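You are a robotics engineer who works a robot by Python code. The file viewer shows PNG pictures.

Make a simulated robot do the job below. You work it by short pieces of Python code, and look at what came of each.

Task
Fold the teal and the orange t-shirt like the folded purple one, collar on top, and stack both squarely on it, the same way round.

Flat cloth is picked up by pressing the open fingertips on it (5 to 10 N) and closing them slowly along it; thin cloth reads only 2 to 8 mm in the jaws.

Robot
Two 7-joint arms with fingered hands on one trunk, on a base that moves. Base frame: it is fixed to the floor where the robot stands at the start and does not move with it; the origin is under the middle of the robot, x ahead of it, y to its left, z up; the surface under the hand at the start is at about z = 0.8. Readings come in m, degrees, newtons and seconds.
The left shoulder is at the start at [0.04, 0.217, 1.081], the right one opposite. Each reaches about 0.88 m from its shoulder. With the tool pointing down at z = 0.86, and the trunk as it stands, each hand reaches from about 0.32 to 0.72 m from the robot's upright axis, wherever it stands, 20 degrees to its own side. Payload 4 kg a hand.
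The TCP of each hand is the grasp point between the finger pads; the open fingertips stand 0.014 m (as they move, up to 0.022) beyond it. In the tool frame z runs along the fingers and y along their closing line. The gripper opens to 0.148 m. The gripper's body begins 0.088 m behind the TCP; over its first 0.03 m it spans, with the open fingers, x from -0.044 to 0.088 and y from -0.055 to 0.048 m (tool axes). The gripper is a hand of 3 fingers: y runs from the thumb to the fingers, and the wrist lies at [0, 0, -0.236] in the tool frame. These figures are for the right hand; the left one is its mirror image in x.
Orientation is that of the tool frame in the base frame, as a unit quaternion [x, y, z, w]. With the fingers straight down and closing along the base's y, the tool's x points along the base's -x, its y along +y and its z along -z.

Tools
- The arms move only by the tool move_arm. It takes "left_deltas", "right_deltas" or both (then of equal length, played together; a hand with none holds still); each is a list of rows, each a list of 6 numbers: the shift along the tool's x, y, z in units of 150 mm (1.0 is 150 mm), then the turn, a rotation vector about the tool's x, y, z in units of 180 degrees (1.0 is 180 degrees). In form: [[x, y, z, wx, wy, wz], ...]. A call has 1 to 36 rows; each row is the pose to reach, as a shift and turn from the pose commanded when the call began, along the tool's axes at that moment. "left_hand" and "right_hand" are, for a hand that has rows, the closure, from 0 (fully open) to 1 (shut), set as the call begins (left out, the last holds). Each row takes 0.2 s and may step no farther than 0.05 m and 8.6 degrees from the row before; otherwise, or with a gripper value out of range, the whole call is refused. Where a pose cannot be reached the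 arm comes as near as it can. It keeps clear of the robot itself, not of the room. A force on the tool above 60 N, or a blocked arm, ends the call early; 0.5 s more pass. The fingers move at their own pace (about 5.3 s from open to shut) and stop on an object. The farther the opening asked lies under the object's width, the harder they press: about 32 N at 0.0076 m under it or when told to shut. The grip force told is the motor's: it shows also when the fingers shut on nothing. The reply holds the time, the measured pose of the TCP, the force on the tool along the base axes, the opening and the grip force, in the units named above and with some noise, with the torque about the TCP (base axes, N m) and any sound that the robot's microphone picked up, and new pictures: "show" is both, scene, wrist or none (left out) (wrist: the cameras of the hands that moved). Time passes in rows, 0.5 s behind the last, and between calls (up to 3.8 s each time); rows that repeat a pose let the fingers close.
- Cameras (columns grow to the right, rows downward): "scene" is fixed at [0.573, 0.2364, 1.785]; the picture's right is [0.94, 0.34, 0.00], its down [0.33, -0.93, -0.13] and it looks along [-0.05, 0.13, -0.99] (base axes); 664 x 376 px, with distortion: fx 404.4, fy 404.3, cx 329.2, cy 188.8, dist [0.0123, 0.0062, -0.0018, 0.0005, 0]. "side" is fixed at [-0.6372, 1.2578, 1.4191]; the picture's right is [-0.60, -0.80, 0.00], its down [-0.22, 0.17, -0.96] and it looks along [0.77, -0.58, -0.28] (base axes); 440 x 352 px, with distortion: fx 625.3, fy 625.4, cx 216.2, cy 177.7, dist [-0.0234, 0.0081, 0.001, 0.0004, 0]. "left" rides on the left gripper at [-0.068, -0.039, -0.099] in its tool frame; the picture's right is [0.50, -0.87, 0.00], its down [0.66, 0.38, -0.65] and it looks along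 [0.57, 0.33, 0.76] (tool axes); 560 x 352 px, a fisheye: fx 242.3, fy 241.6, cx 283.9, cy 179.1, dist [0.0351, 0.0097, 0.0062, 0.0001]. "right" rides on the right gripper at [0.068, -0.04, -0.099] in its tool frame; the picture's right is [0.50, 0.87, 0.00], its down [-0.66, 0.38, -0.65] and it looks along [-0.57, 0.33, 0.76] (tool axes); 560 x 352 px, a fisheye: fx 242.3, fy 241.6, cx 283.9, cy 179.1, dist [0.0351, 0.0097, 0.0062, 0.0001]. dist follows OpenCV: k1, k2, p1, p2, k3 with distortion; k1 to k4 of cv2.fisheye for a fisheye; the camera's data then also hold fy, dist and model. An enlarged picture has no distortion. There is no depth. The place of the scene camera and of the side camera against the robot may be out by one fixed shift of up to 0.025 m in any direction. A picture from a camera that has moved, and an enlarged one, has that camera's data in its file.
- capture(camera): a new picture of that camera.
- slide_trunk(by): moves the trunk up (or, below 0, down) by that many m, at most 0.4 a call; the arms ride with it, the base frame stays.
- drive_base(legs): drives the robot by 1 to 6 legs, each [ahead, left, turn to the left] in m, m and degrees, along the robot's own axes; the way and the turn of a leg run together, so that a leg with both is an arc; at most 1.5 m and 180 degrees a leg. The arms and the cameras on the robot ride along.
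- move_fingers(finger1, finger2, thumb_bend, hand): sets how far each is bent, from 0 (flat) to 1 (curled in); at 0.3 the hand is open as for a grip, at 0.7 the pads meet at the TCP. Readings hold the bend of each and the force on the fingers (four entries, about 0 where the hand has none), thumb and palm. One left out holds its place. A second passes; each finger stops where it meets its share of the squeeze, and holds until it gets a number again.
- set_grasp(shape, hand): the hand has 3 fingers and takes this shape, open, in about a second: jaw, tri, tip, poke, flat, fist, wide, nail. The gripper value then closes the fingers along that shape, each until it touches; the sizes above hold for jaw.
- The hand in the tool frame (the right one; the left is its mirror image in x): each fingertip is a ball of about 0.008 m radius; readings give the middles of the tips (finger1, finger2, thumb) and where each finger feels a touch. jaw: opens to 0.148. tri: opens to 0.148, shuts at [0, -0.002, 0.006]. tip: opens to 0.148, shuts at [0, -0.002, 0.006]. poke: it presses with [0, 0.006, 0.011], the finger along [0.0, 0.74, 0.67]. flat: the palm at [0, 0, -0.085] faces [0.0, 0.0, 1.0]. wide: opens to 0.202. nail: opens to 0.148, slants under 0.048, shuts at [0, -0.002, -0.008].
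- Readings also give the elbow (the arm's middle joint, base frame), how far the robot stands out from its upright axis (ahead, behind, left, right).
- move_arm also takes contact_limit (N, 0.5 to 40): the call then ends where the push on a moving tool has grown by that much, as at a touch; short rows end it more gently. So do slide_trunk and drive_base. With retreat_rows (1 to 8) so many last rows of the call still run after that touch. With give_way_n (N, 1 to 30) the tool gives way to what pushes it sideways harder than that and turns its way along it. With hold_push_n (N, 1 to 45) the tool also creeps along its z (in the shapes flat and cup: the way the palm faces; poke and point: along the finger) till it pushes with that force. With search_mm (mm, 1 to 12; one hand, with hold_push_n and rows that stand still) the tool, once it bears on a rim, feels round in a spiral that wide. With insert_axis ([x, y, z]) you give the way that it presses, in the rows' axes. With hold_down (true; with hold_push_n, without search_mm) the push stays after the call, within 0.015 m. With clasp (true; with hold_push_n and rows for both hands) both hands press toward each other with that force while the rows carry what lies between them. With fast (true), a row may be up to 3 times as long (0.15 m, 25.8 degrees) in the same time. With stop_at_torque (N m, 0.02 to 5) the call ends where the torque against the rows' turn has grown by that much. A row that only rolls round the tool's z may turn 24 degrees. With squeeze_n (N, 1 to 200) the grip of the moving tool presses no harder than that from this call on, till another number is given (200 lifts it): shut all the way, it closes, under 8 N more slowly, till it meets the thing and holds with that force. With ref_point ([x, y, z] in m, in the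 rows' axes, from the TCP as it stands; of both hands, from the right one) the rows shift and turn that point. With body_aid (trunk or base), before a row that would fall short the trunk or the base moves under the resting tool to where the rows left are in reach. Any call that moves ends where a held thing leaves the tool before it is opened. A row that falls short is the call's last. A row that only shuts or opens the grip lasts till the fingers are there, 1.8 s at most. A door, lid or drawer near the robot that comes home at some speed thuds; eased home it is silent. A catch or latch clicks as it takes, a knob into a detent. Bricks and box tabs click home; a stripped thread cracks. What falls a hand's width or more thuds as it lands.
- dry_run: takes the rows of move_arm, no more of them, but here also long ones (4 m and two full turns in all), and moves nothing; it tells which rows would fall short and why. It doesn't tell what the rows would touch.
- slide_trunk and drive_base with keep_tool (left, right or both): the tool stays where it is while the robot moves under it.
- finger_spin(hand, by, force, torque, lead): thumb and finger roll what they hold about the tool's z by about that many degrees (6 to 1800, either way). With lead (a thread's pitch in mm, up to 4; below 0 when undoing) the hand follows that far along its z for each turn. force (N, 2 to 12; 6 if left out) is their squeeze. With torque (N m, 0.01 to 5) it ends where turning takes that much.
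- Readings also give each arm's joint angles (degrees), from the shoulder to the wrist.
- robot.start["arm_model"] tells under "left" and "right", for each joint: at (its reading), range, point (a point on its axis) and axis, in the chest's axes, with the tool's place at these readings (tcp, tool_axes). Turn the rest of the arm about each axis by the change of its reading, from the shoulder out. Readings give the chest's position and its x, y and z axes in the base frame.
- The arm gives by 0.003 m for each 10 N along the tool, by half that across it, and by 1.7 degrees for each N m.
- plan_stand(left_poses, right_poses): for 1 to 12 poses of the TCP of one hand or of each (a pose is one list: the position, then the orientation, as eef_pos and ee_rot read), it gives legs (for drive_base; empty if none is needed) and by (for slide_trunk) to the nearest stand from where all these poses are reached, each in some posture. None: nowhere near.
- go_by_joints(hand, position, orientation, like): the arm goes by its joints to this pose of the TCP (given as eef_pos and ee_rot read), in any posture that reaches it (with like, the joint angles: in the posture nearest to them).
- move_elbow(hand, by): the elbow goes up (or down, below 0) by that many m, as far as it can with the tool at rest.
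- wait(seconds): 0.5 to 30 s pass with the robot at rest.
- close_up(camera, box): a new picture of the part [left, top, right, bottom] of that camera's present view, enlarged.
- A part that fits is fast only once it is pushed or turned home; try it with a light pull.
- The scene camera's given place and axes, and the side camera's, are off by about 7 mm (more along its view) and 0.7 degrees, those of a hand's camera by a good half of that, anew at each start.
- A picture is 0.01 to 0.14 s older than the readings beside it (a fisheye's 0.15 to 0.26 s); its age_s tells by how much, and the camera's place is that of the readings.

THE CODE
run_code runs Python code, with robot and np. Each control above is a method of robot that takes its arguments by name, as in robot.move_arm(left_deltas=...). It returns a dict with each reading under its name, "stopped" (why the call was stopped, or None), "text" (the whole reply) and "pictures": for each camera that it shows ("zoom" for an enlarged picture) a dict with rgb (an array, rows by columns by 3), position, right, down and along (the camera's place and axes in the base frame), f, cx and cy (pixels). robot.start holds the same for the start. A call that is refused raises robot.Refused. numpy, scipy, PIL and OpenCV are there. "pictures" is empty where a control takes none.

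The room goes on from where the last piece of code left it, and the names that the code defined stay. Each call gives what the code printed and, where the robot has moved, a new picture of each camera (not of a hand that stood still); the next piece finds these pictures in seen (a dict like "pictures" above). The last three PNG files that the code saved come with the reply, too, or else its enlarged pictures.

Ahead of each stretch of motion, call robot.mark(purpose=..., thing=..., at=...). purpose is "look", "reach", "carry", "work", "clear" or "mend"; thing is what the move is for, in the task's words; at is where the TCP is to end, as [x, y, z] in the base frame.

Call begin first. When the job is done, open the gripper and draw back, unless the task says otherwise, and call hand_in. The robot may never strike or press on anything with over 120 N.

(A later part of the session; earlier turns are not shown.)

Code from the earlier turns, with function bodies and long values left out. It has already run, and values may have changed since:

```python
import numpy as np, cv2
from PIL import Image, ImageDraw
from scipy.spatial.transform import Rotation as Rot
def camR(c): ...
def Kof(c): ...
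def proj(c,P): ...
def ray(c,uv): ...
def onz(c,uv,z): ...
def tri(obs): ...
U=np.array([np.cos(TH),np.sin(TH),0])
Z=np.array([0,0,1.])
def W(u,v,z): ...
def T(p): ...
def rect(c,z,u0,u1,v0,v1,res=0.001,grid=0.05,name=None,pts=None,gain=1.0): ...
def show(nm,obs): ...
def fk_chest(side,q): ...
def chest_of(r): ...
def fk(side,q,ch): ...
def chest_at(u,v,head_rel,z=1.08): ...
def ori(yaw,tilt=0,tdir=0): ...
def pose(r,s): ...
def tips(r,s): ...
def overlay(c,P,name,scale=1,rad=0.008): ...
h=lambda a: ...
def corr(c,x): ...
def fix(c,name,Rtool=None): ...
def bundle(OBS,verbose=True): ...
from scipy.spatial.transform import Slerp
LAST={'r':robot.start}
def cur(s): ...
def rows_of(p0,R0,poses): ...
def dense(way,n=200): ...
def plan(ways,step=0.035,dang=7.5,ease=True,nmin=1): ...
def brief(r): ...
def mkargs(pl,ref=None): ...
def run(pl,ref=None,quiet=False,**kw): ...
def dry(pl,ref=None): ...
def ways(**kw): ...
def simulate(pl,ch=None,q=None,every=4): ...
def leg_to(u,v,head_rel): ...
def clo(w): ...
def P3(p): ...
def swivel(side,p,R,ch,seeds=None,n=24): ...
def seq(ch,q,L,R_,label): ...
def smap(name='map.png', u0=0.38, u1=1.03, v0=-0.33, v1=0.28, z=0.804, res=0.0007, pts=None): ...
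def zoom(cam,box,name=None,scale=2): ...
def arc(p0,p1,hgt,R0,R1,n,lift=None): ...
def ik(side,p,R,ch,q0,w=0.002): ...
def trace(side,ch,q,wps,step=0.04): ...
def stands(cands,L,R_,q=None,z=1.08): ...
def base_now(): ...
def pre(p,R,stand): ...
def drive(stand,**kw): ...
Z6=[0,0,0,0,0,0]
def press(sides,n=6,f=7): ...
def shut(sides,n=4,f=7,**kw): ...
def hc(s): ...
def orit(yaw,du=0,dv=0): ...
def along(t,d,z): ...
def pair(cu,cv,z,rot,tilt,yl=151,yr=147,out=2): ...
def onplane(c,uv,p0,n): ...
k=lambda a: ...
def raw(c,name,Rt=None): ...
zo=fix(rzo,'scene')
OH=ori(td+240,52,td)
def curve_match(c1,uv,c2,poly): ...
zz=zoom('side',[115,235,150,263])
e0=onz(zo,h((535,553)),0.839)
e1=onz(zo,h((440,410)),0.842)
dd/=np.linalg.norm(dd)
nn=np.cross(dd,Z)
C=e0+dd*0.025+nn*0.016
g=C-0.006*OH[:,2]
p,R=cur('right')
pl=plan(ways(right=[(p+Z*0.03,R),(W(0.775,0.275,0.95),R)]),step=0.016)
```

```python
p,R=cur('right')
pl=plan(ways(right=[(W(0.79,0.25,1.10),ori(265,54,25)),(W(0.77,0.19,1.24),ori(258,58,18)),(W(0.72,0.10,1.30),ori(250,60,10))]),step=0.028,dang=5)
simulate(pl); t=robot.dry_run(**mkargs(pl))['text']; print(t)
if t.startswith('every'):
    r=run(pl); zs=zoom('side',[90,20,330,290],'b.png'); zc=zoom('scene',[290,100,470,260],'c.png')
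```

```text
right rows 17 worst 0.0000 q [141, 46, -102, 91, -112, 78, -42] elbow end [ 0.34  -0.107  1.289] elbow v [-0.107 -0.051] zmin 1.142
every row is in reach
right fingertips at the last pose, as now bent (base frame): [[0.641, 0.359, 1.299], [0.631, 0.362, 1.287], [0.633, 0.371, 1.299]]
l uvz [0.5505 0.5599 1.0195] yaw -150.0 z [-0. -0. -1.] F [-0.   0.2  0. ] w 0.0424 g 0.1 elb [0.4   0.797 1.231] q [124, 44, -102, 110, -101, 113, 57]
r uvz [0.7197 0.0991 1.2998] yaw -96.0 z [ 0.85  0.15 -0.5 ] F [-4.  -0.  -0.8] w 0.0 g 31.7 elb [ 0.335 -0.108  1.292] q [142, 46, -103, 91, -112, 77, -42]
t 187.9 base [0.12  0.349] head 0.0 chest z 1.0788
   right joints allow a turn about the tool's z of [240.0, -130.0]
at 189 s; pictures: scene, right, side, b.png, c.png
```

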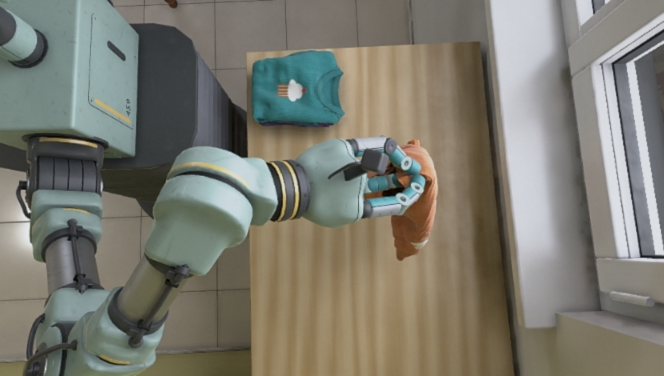

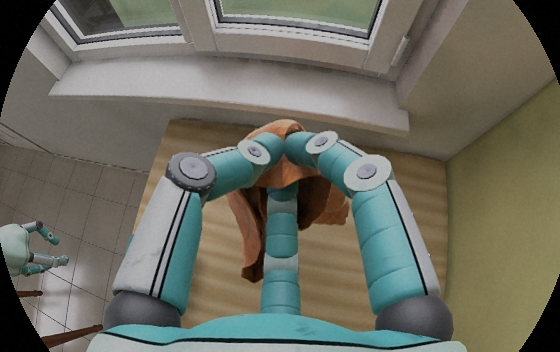

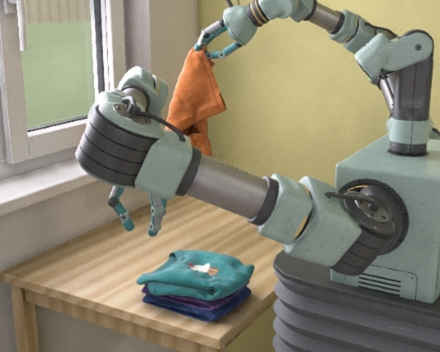

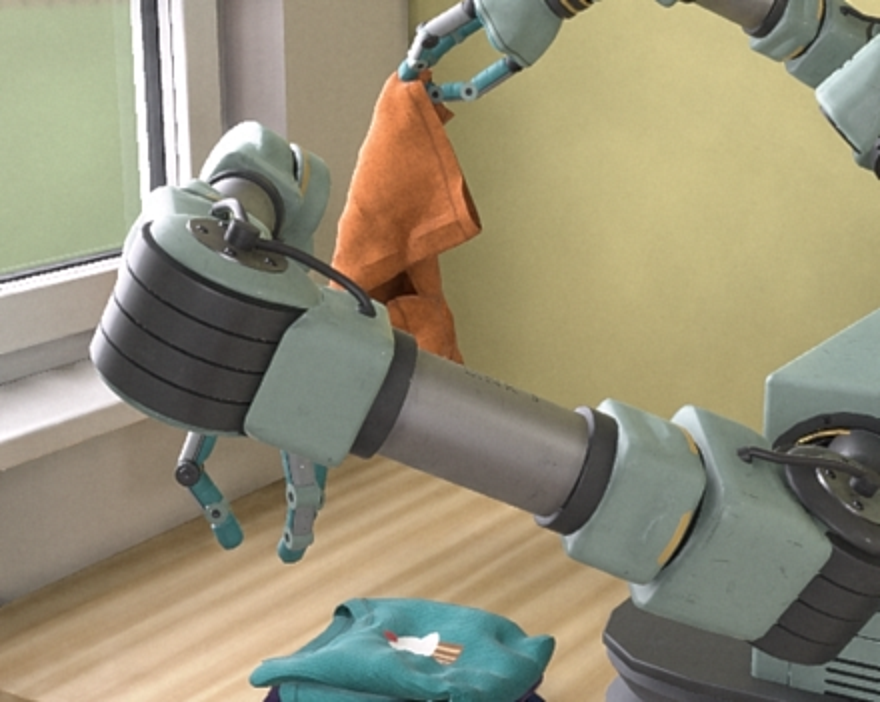

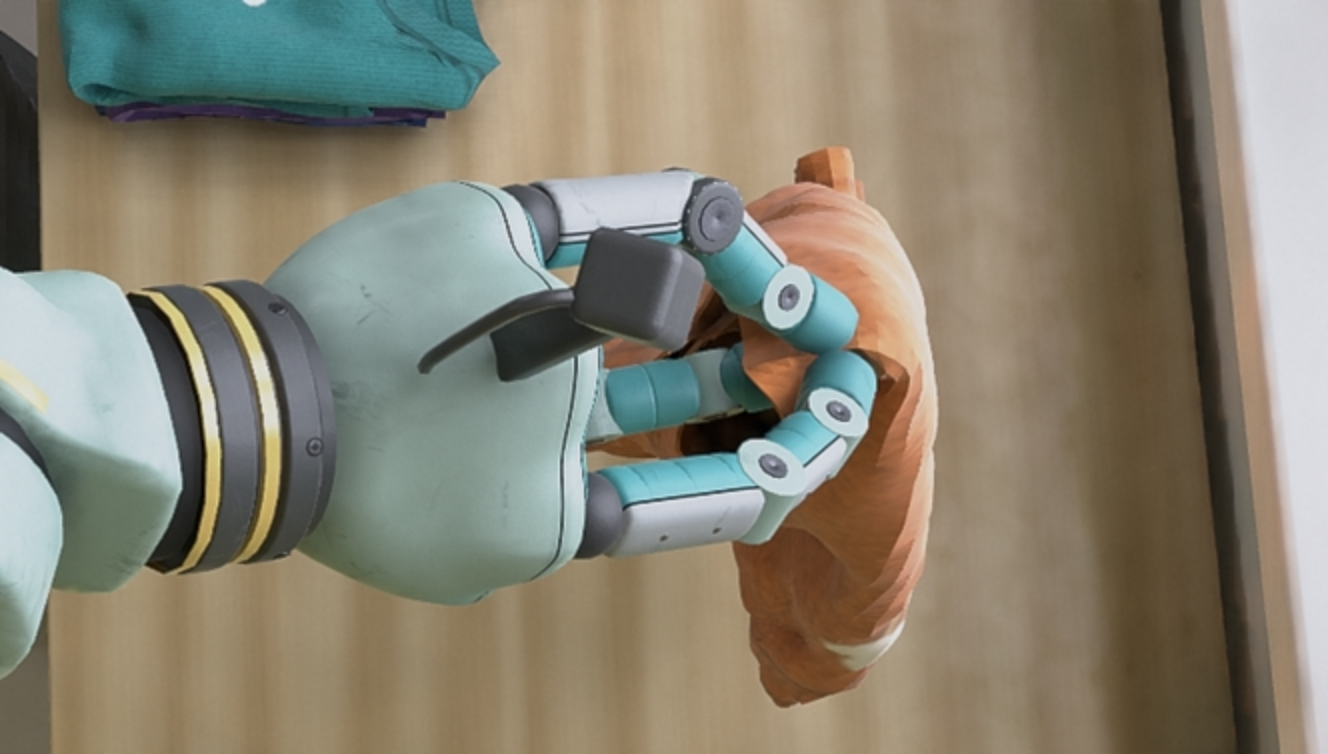

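```python
zr=zoom('right',[200,130,380,310],'a.png'); zs=zoom('side',[155,40,255,190],'b.png')
c=robot.capture(camera='left')['pictures']['left']; Image.fromarray(c['rgb']).resize((1120,704),Image.BICUBIC).save('c.png')
```

```text
at 194 s; pictures: a.png, b.png, c.png
```

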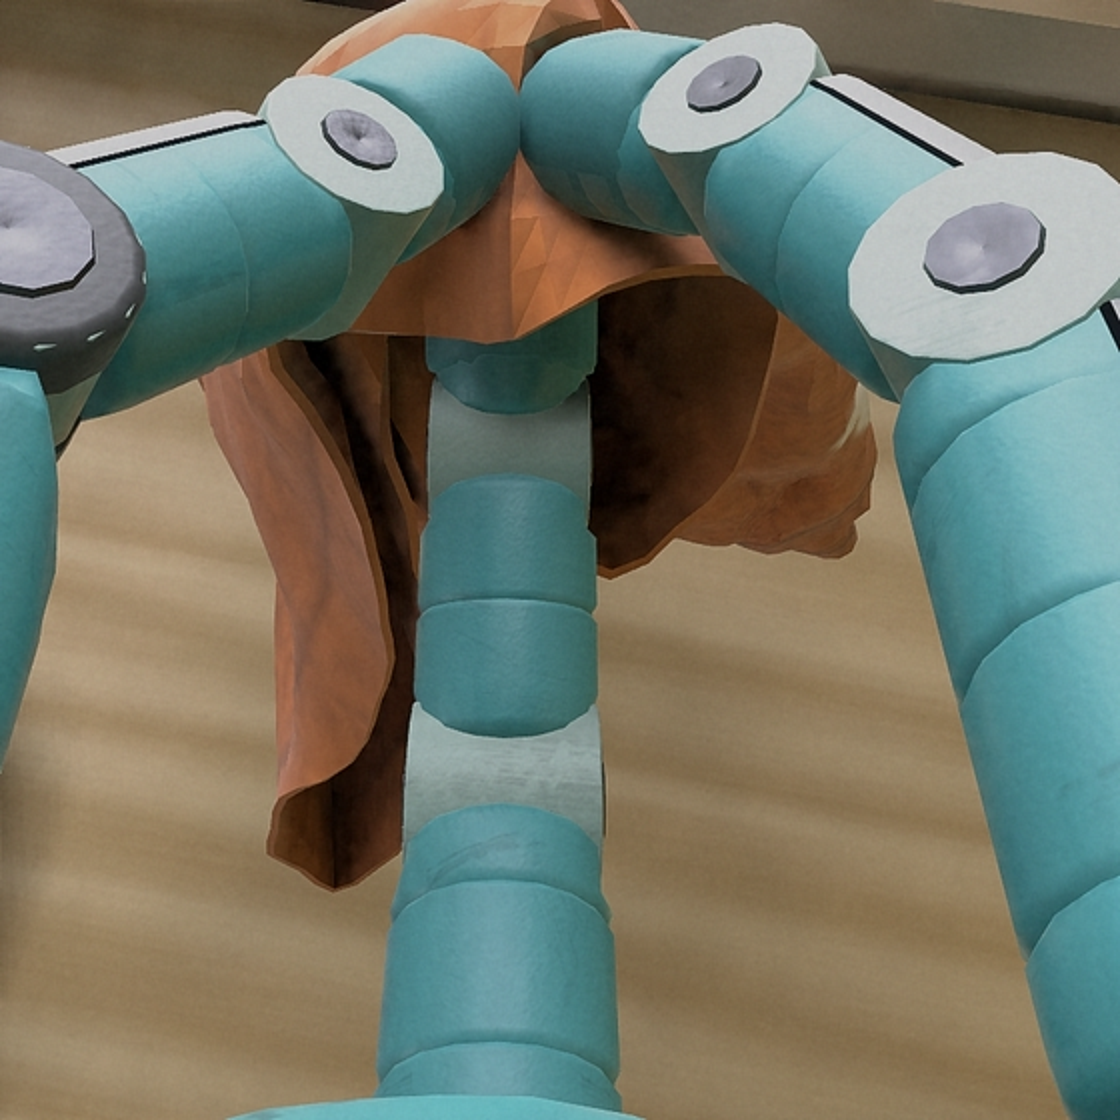

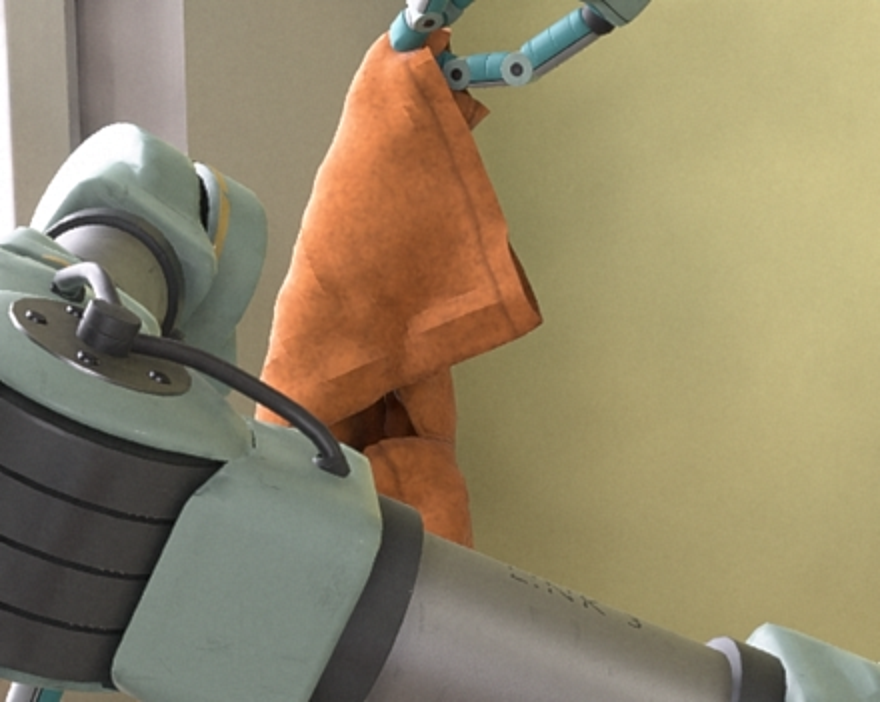

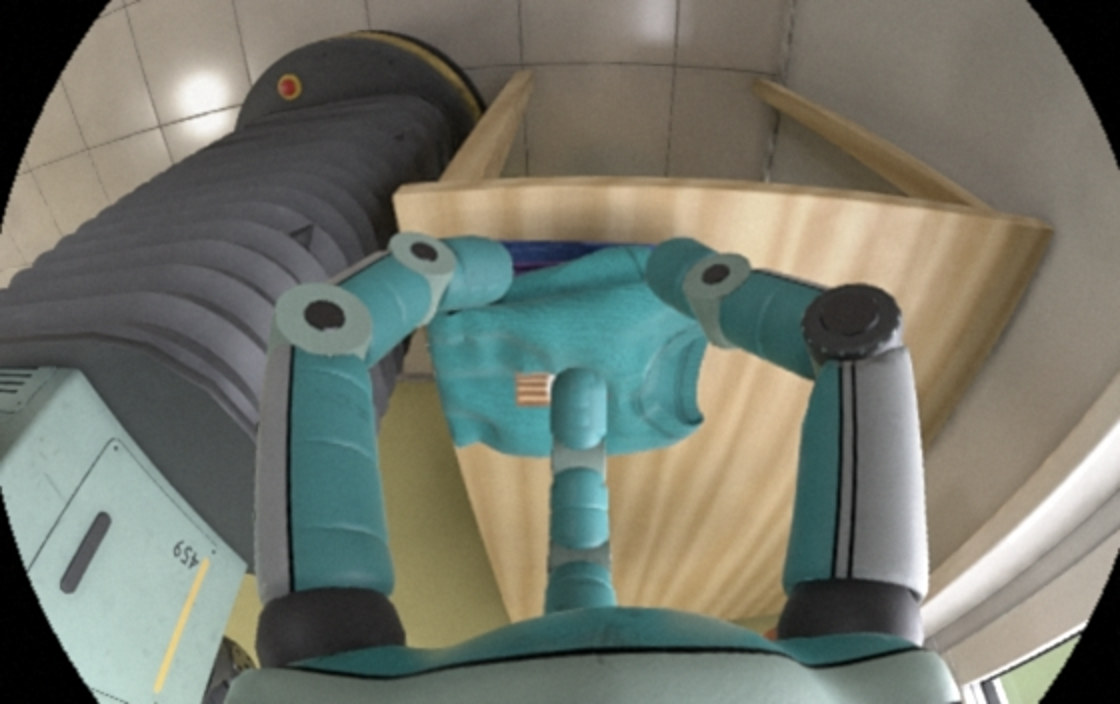

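```python
show('curl',[(zs,h((541,322))),(zr,h((333,890)))])
show('curl2',[(zs,h((541,322))),(zr,h((270,850)))])
show('tab',[(zs,h((490,110))),(zr,h((610,575)))])
show('tab b',[(zs,h((490,110))),(zr,h((775,320)))])
zs1=zoom('side',[90,20,330,290])
print(T(onz(zc,h((800,705)),1.0)),T(onz(zc,h((825,150)),1.0)))
show('low right',[(zc,h((790,705))),(zr,h((850,555)))])
```

```text
curl [0.641 0.117 1.158] [0.55  0.349 1.158] [0.0008 0.0008]
curl2 [0.641 0.127 1.159] [0.547 0.358 1.159] [0.0059 0.0059]
tab [0.692 0.083 1.261] [0.611 0.336 1.261] [0.0001 0.0001]
tab b [0.717 0.062 1.261] [0.641 0.326 1.261] [0.0108 0.0108]
[0.77032468 0.00585727 1.        ] [0.79452141 0.23591631 1.        ]
low right [0.747 0.007 1.05 ] [0.69  0.287 1.05 ] [0.0095 0.0095]
at 194 s; pictures: 266_zoom.png
```

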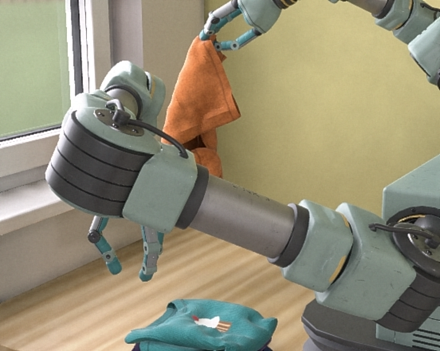

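```python
SE=(0.10,0.17,-8)
robot.mark(purpose='reach',thing='orange t-shirt, second hem corner',at=P3(W(0.55,0.15,1.12)))
r=drive(SE,keep_tool='right')
for td,roll in [(-20,120),(-20,240),(-30,120),(-10,120)]:
    Ov=ori(td+roll+60,65,td)
    pl=plan(ways(left=[(W(0.55,0.17,1.10),Ov)]),step=0.03,dang=7)
    print(td,roll); simulate(pl); print(robot.dry_run(**mkargs(pl))['text'].split('\n')[0])
    print('cam',np.round(T(pl['left'][-1][0]+Ov@np.array([-0.068,-0.039,-0.099])),3),'wrist',np.round(T(pl['left'][-1][0]-0.236*Ov[:,2]),3))
```

```text
l uvz [0.5564 0.318  1.0191] yaw -158.0 z [-0. -0. -1.] F [0.4 0.1 0.3] w 0.0424 g 0.0 elb [0.44  0.573 1.232] q [124, 44, -102, 110, -101, 113, 57]
r uvz [0.72   0.0981 1.3003] yaw -96.0 z [ 0.85  0.15 -0.5 ] F [-3.8  0.2 -1.1] w 0.0 g 31.9 elb [ 0.353 -0.15   1.334] q [135, 15, -97, 78, -115, 75, -28]
t 198.7 base [0.096 0.17 ] head -8.1 chest z 1.0788
-20 120
left rows 12 worst 0.0084 q [155, 19, -126, 143, -145, 71, 108] elbow end [0.347 0.448 1.393] elbow v [0.448 0.571] zmin 1.233
left hand would fall short: row 11, 12 (row 11: joint 4 at its end (1 is at the shoulder); short by 0.007 m and 4.0 degrees; the last pose is in reach with the trunk moved by -0.05 m; with body_aid the robot looks for a place from which the rows are in reach)
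cam [0.504 0.259 1.177] wrist [0.349 0.243 1.2  ]
-20 240
left rows 15 worst 0.0078 q [111, 30, -75, 143, -163, 126, 171] elbow end [0.494 0.491 1.207] elbow v [0.491 0.606] zmin 1.197
left hand would fall short: row 13, 14, 15 (row 13: joint 4, 7 at its end (1 is at the shoulder); short by 0.005 m and 4.0 degrees; the last pose is in reach with the trunk moved by -0.05 m; with body_aid the robot looks for a place from which the rows are in reach)
cam [0.434 0.212 1.071] wrist [0.349 0.243 1.2  ]
-30 120
left rows 13 worst 0.0106 q [152, 29, -126, 143, -148, 61, 99] elbow end [0.362 0.507 1.364] elbow v [0.507 0.572] zmin 1.232
left hand would fall short: row 12, 13 (row 12: joint 4 at its end (1 is at the shoulder); short by 0.013 m and 7.0 degrees; the last pose is in reach with the trunk moved by -0.05 m; with body_aid the robot looks for a place from which the rows are in reach)
cam [0.521 0.266 1.177] wrist [0.365 0.277 1.2  ]
-10 120
left rows 12 worst 0.0011 q [148, 15, -117, 143, -146, 93, 104] elbow end [0.379 0.419 1.377] elbow v [0.419 0.57 ] zmin 1.234
every row is in reach
cam [0.49  0.25  1.177] wrist [0.339 0.207 1.2  ]
at 200 s; pictures: scene, left, side
```

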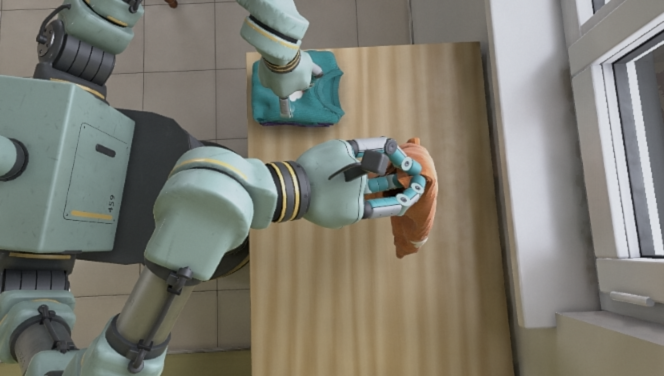

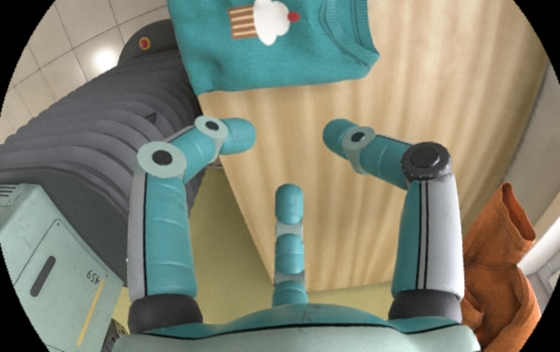

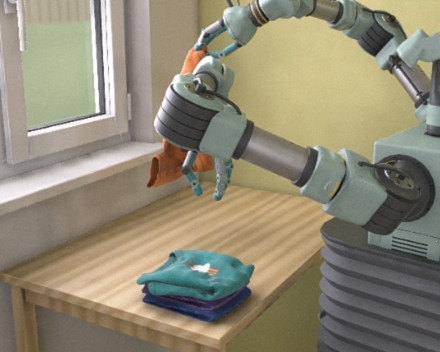

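```python
def frame(p_,n_):
    p_=p_/np.linalg.norm(p_); n_=n_-p_*(n_@p_); n_/=np.linalg.norm(n_); return np.c_[p_,n_,np.cross(p_,n_)]
pK=W(0.87,-0.10,-0.49); nK=W(0.12,1,0)
Dk=frame(pK,nK)@frame(-Z,U).T
K=W(0.641,0.117,1.158); Fk=frame(pK,nK)
CK=K+0.022*Fk[:,2]+0.018*Fk[:,0]
for psi in (120,180,240,60):
    Ok=Dk@ori(psi)
    pl=plan(ways(left=[(CK-0.085*Fk[:,0],Ok),(CK-0.006*Fk[:,0],Ok)]),step=0.03,dang=7)
    print(psi,'cam',np.round(T(CK-0.085*Fk[:,0]+Ok@np.array([-0.068,-0.039,-0.099])),3)); simulate(pl); print(robot.dry_run(**mkargs(pl))['text'].split('\n')[0])
```

```text
120 cam [0.517 0.21  1.258]
left rows 15 worst 0.0000 q [132, 17, -101, 109, -143, 98, 97] elbow end [0.448 0.416 1.315] elbow v [0.412 0.567] zmin 1.236
every row is in reach
180 cam [0.479 0.175 1.199]
left rows 17 worst 0.0000 q [128, 17, -96, 109, -148, 105, 152] elbow end [0.462 0.417 1.298] elbow v [0.412 0.57 ] zmin 1.233
every row is in reach
240 cam [0.47  0.097 1.199]
left rows 23 worst 0.0160 q [112, 16, -70, 100, -163, 130, 171] elbow end [0.507 0.407 1.221] elbow v [0.397 0.572] zmin 1.221
left hand would fall short: row 18, 19, 20, 21, 22, 23 (row 18: joint 5, 7 at its end (1 is at the shoulder); short by 0.003 m and 4.0 degrees; another posture of the arm reaches the last pose; with body_aid the robot looks for a place from which the rows are in reach)
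60 cam [0.545 0.167 1.317]
left rows 17 worst 0.0000 q [136, 16, -107, 109, -138, 92, 41] elbow end [0.432 0.412 1.333] elbow v [0.41  0.563] zmin 1.239
every row is in reach
at 200 s; pictures: scene, side
```

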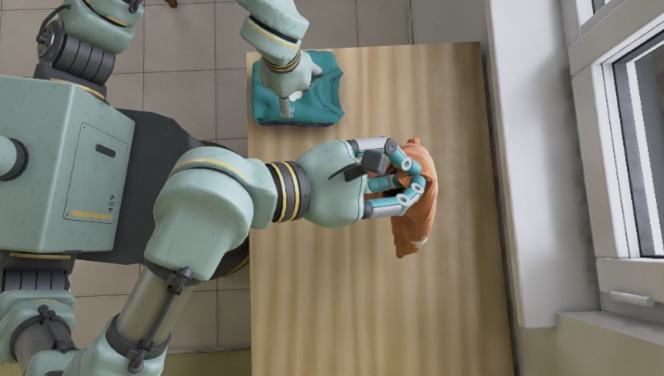

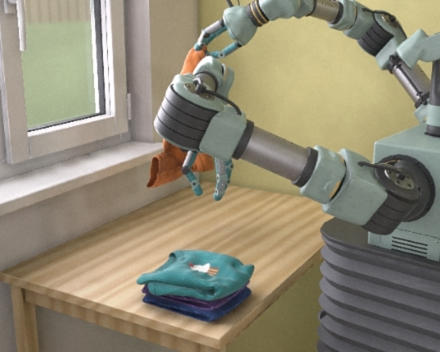

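```python
Ok=Dk@ori(176)
via=CK-0.115*Fk[:,0]-0.035*Fk[:,1]-0.02*Fk[:,2]
pl=plan(ways(left=[(W(0.53,0.22,1.12),Slerp([0,1],Rot.from_matrix(np.array([cur('left')[1],Ok])))(0.55).as_matrix()),(via,Ok)]),step=0.03,dang=7)
simulate(pl); t=robot.dry_run(**mkargs(pl))['text']; print(t)
if t.startswith('every'):
    r=run(pl,left_hand=clo(0.065)); zl=zoom('left',[130,0,440,220],'a.png'); zs=zoom('side',[120,30,300,210],'b.png')
```

```text
left rows 13 worst 0.0000 q [139, 11, -91, 116, -139, 114, 153] elbow end [0.412 0.386 1.355] elbow v [0.386 0.578] zmin 1.231
every row is in reach
left fingertips at the last pose, as now bent (base frame): [[0.476, 0.276, 1.181], [0.5, 0.28, 1.225], [0.478, 0.32, 1.206]]
l uvz [0.5535 0.0903 1.2066] yaw -98.5 z [ 0.87 -0.1  -0.49] F [-0.2  1.7  1.9] w 0.0649 g 0.1 elb [0.404 0.384 1.359] q [140, 11, -91, 115, -138, 114, 154]
r uvz [0.7198 0.097  1.3005] yaw -95.8 z [ 0.85  0.15 -0.5 ] F [-4.4  0.1 -1.6] w 0.0 g 32.0 elb [ 0.353 -0.15   1.333] q [135, 15, -97, 78, -115, 75, -28]
t 203.8 base [0.096 0.17 ] head -8.1 chest z 1.0782
   left joints allow a turn about the tool's z of [340.0, -40.0]
at 204 s; pictures: scene, left, side, a.png, b.png
```

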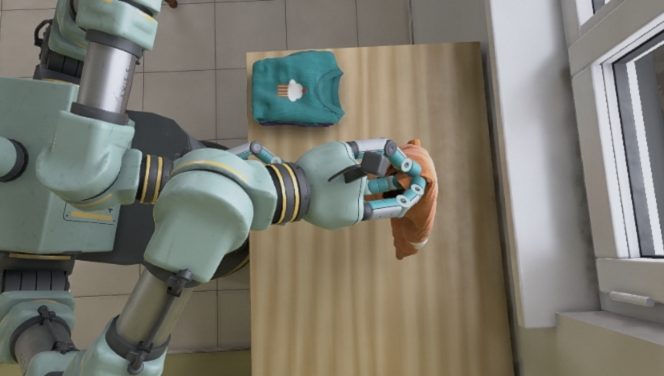

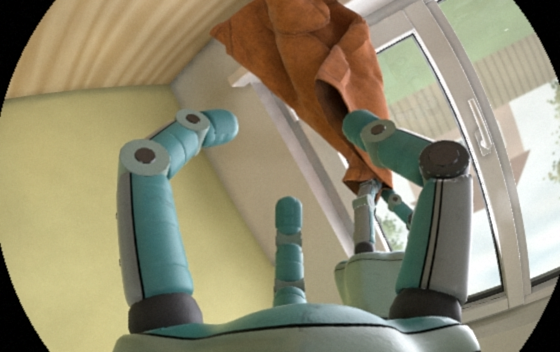

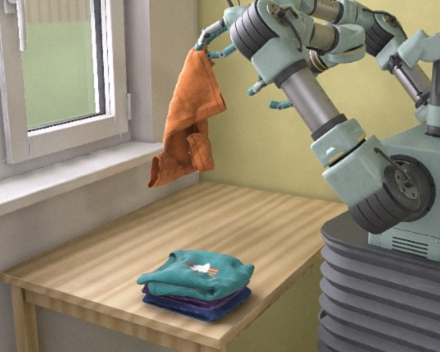

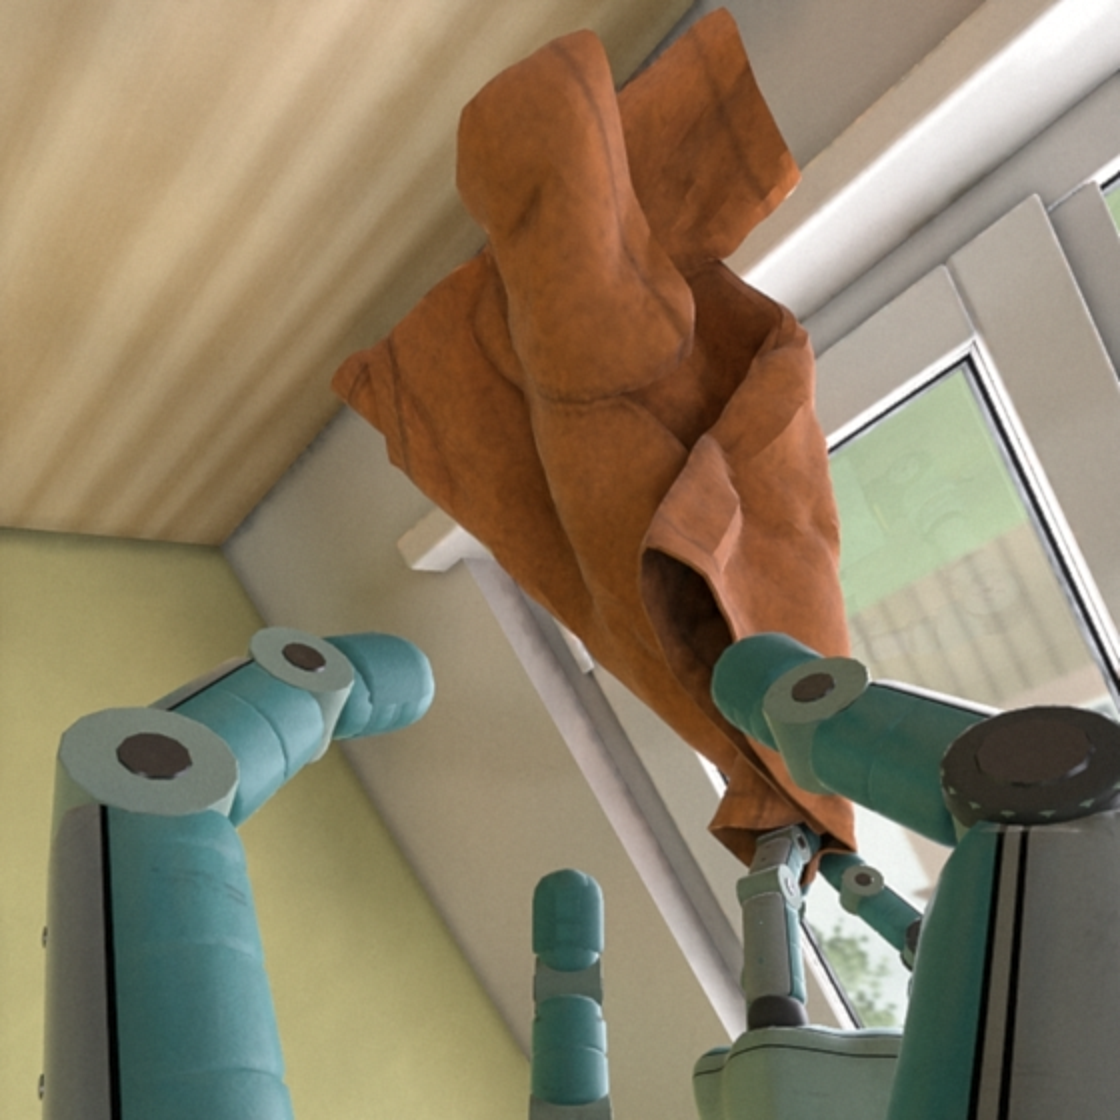

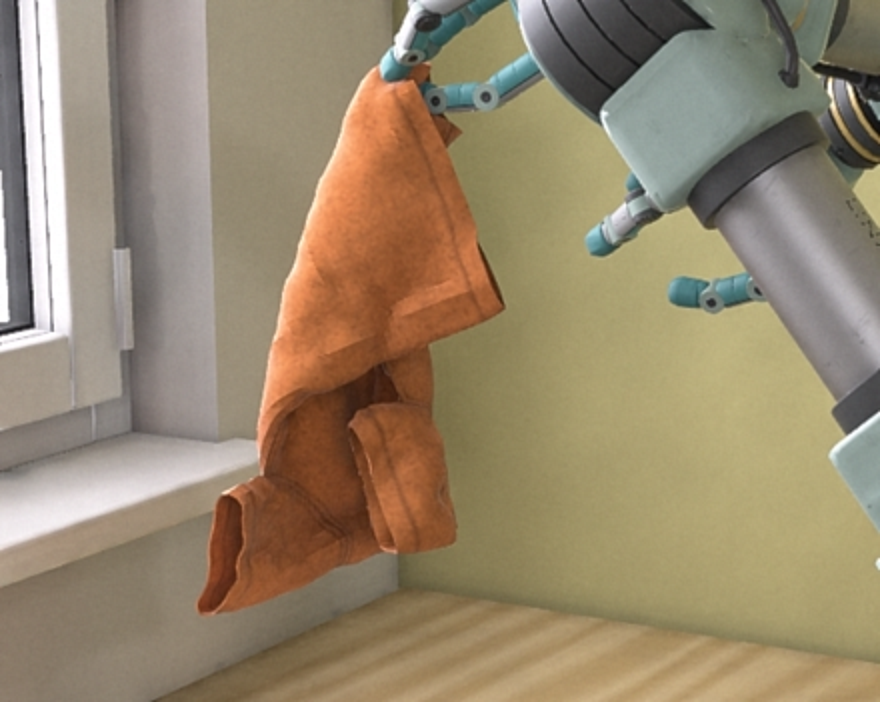

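```python
show('H2',[(zs,h((505,311))),(zl,h((645,548)))])
show('H2 outer',[(zs,h((483,320))),(zl,h((708,572)))])
show('H2 seam',[(zs,h((430,345))),(zl,h((706,435)))])
show('tab',[(zs,h((460,130))),(zl,h((710,826)))])
show('far sleeve tip',[(zs,h((198,605))),(zl,h((724,8)))])
show('far sleeve B',[(zs,h((222,493))),(zl,h((801,178)))])
zs3=zoom('side',[205,75,245,125],'b.png'); zl3=zoom('left',[300,50,370,130],'a.png',1); zr3=zoom('right',[225,220,295,295],'c.png',1)
```

```text
H2 [0.644 0.111 1.156] [0.555 0.344 1.156] [0.0012 0.0012]
H2 outer [0.652 0.124 1.161] [0.558 0.36  1.161] [0.0111 0.0111]
H2 seam [0.681 0.139 1.132] [0.58  0.384 1.132] [0.0018 0.0018]
tab [0.701 0.071 1.259] [0.623 0.329 1.259] [0.001 0.001]
far sleeve tip [0.809 0.216 0.96 ] [0.669 0.503 0.96 ] [0.0042 0.0042]
far sleeve B [0.792 0.212 1.039] [0.655 0.493 1.039] [0.0008 0.0008]
at 204 s; pictures: b.png, a.png, c.png
```

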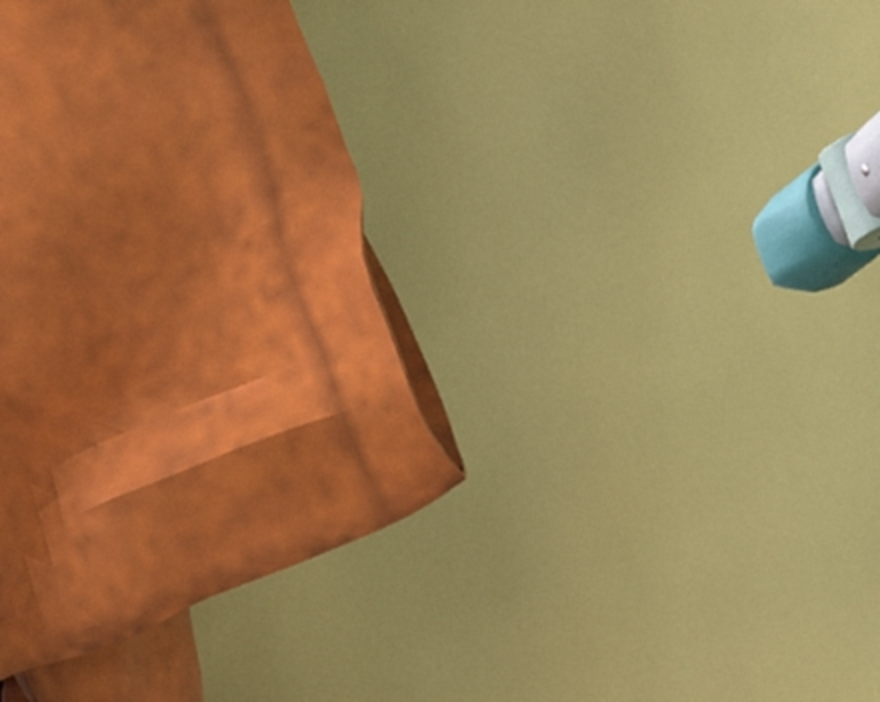

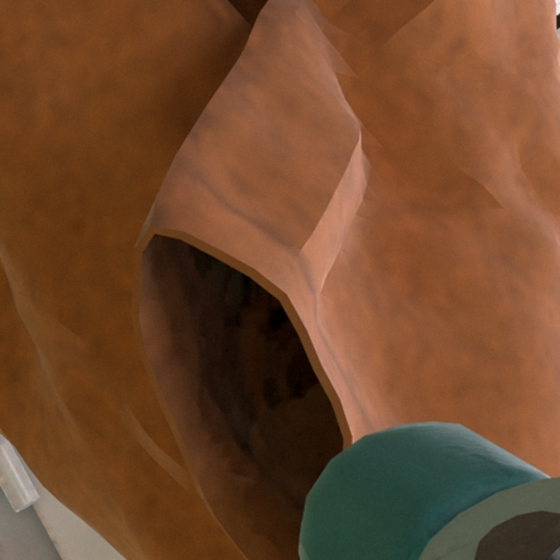

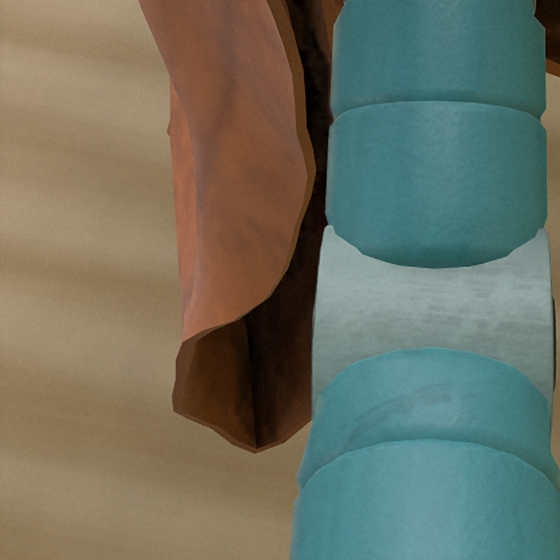

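```python
C2=W(0.667,0.109,1.167); Rk=cur('left')[1]; g=C2-0.006*Rk[:,2]
pl=plan(ways(left=[(g-0.05*Rk[:,2],Rk),(g,Rk)]),step=0.02)
t=robot.dry_run(**mkargs(pl))['text']; print(t)
if t.startswith('every'):
    robot.mark(purpose='reach',thing='orange t-shirt, second hem corner',at=P3(g))
    r=run(pl); zl=zoom('left',[180,30,400,250],'a.png',1); zs=zoom('side',[170,40,270,140],'b.png')
```

```text
every row is in reach
left fingertips at the last pose, as now bent (base frame): [[0.566, 0.329, 1.136], [0.6, 0.333, 1.197], [0.568, 0.39, 1.17]]
l uvz [0.6617 0.1089 1.1701] yaw -98.4 z [ 0.87 -0.09 -0.49] F [-0.1  1.4  2.1] w 0.0649 g 0.0 elb [0.455 0.411 1.305] q [130, 16, -97, 109, -146, 104, 149]
r uvz [0.7198 0.0972 1.3004] yaw -95.8 z [ 0.85  0.15 -0.5 ] F [-4.4  0.1 -1.5] w 0.0 g 32.3 elb [ 0.352 -0.15   1.334] q [136, 15, -97, 78, -115, 75, -28]
t 206.1 base [0.096 0.17 ] head -8.1 chest z 1.0782
   left joints allow a turn about the tool's z of [350.0, -40.0]
at 207 s; pictures: scene, left, side, a.png, b.png
```

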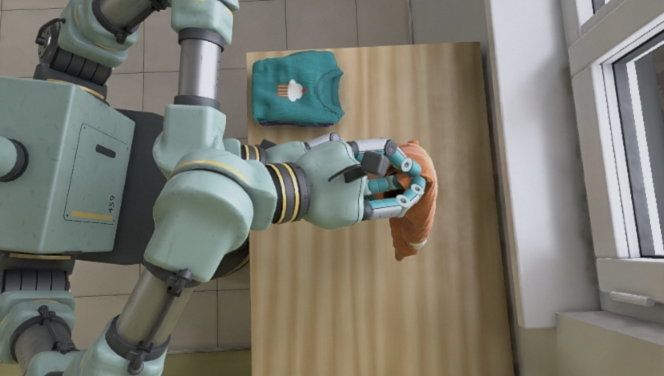

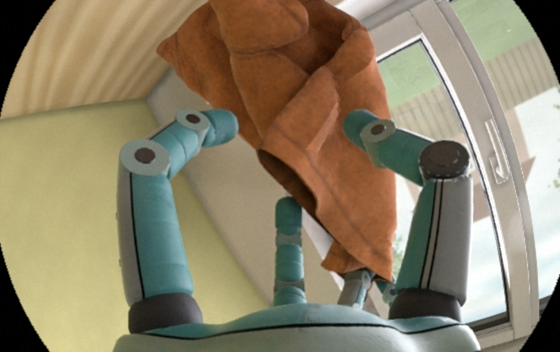

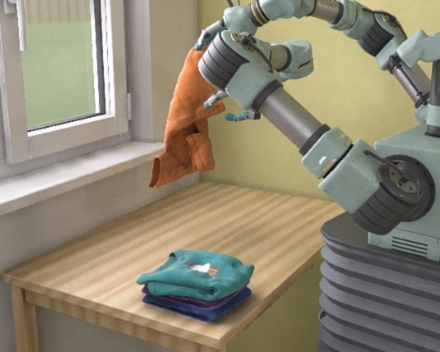

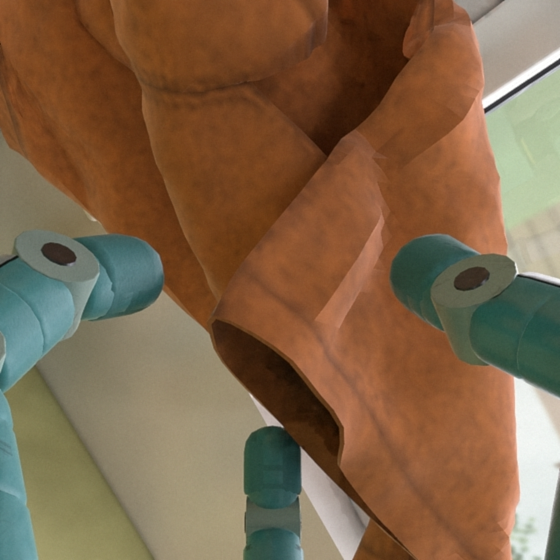

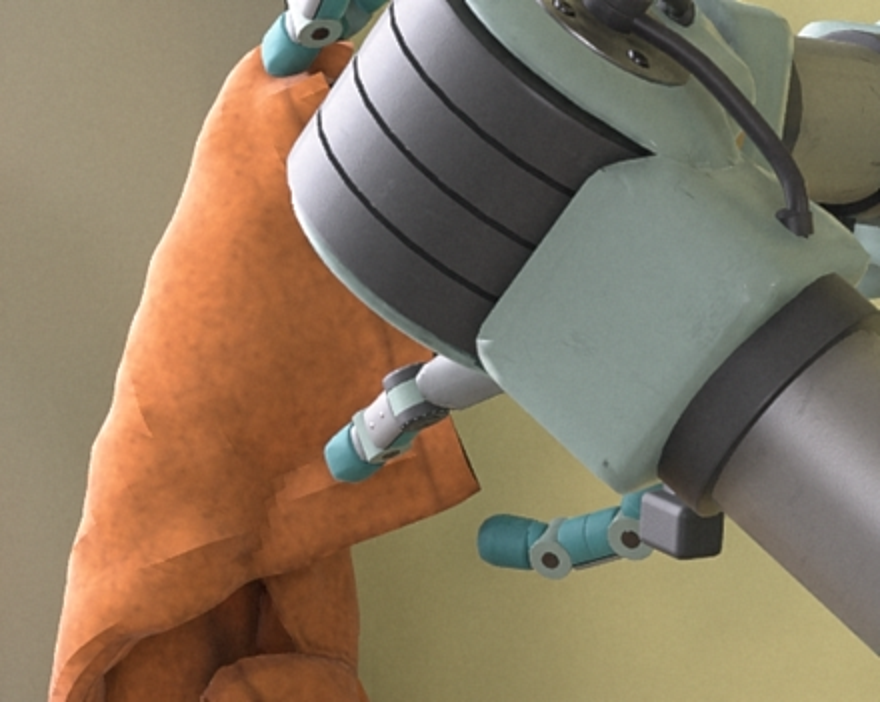

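```python
robot.mark(purpose='work',thing='orange t-shirt: pinch the second hem corner',at=P3(cur('left')[0]))
r=robot.move_arm(left_deltas=[Z6]*4,left_hand=1.0); LAST['r']=r; brief(r); print(r['left_fingertips'])
zoom('left',[180,30,400,250],'a.png',1)
VO=0.05
fL=(W(0.62,VO+0.074,1.225),ori(180,25,0)); fR=(W(0.62,VO-0.074,1.225),ori(240,25,0))
def midR(A,B,f=0.5): return Slerp([0,1],Rot.from_matrix(np.array([A,B])))(f).as_matrix()
pl=plan(ways(left=[(W(0.645,0.135,1.19),midR(cur('left')[1],fL[1])),fL],right=[(W(0.665,0.025,1.275),midR(cur('right')[1],fR[1])),fR]),step=0.02,dang=6)
print(np.round([np.linalg.norm(a[0]-b[0]) for a,b in zip(pl['left'],pl['right'])],3))
simulate(pl); t=robot.dry_run(**mkargs(pl))['text']; print(t)
```

```text
l uvz [0.662  0.1092 1.1698] yaw -98.5 z [ 0.87 -0.1  -0.49] F [-0.1  1.4  2.5] w 0.0 g 32.1 elb [0.455 0.411 1.304] q [130, 16, -97, 109, -146, 104, 149]
r uvz [0.7198 0.0972 1.3004] yaw -95.8 z [ 0.85  0.15 -0.5 ] F [-4.3  0.2 -1.5] w 0.0 g 31.3 elb [ 0.352 -0.15   1.334] q [136, 15, -97, 78, -115, 75, -28]
t 210.3 base [0.096 0.17 ] head -8.1 chest z 1.0782
   left_mean force [-0.61, 1.26, 2.38]
   right_mean force [-4.15, -1.47, -1.47]
   left joints allow a turn about the tool's z of [350.0, -40.0]
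[[-0.0075, 0.006, 0.0066], [0.0095, 0.0075, 0.0066], [-0.0001, -0.0062, 0.0073]]
[0.141 0.139 0.137 0.136 0.137 0.138 0.139 0.14  0.142 0.143 0.144 0.145
 0.146 0.147 0.147 0.148]
left rows 16 worst 0.0000 q [141, 8, -104, 70, -101, 113, 29] elbow end [0.407 0.367 1.358] elbow v [0.367 0.447] zmin 1.302
right rows 16 worst 0.0000 q [141, 22, -107, 76, -97, 106, -51] elbow end [ 0.32  -0.194  1.343] elbow v [-0.194 -0.152] zmin 1.332
every row is in reach
left fingertips at the last pose, as now bent (base frame): [[0.523, 0.353, 1.216], [0.529, 0.337, 1.216], [0.536, 0.35, 1.222]]
right fingertips at the last pose, as now bent (base frame): [[0.592, 0.204, 1.219], [0.577, 0.207, 1.214], [0.587, 0.218, 1.22]]
at 210 s; pictures: scene, left, side, a.png
```

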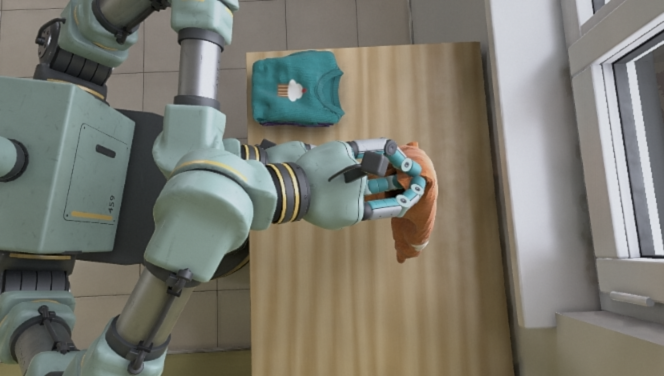

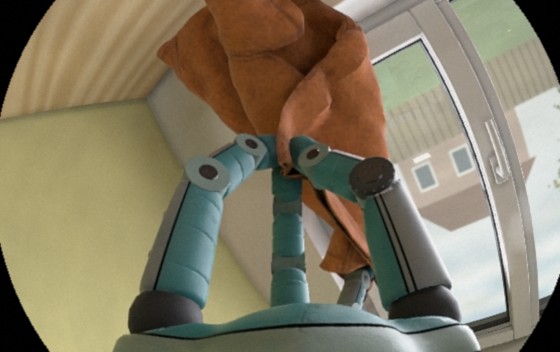

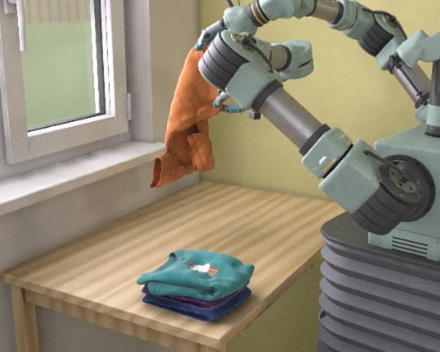

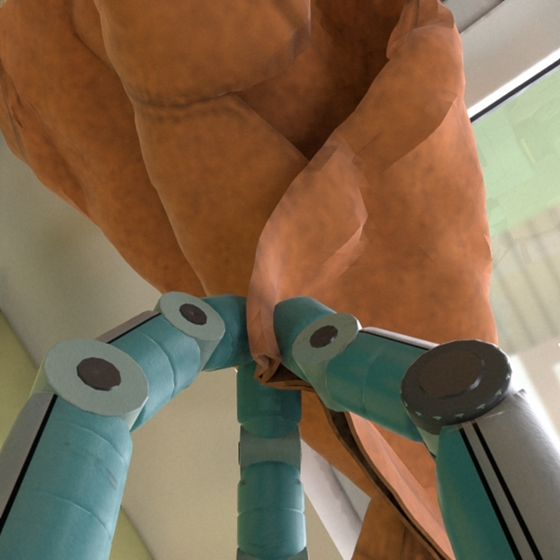

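```python
robot.mark(purpose='work',thing='orange t-shirt: spread it by its hem',at=P3(fR[0]))
r=run(pl); zs=zoom('side',[140,40,330,250],'b.png'); zoom('left',[130,0,440,260],'a.png',1); zoom('right',[130,40,440,320],'c.png',1)
```

```text
l uvz [0.6196 0.124  1.2252] yaw 179.9 z [ 0.42 -0.01 -0.91] F [0.3 0.6 1. ] w 0.0 g 31.3 elb [0.403 0.37  1.361] q [142, 8, -104, 71, -100, 113, 30]
r uvz [ 0.6195 -0.0244  1.2246] yaw -117.7 z [ 0.42  0.   -0.91] F [-1.9  1.1  0.3] w 0.0 g 32.1 elb [ 0.315 -0.195  1.345] q [141, 23, -106, 77, -97, 106, -50]
t 215.2 base [0.096 0.17 ] head -8.1 chest z 1.0782
   left joints allow a turn about the tool's z of [200.0, -170.0]
   right joints allow a turn about the tool's z of [250.0, -120.0]
at 216 s; pictures: scene, right, left, side, b.png, a.png, c.png
```

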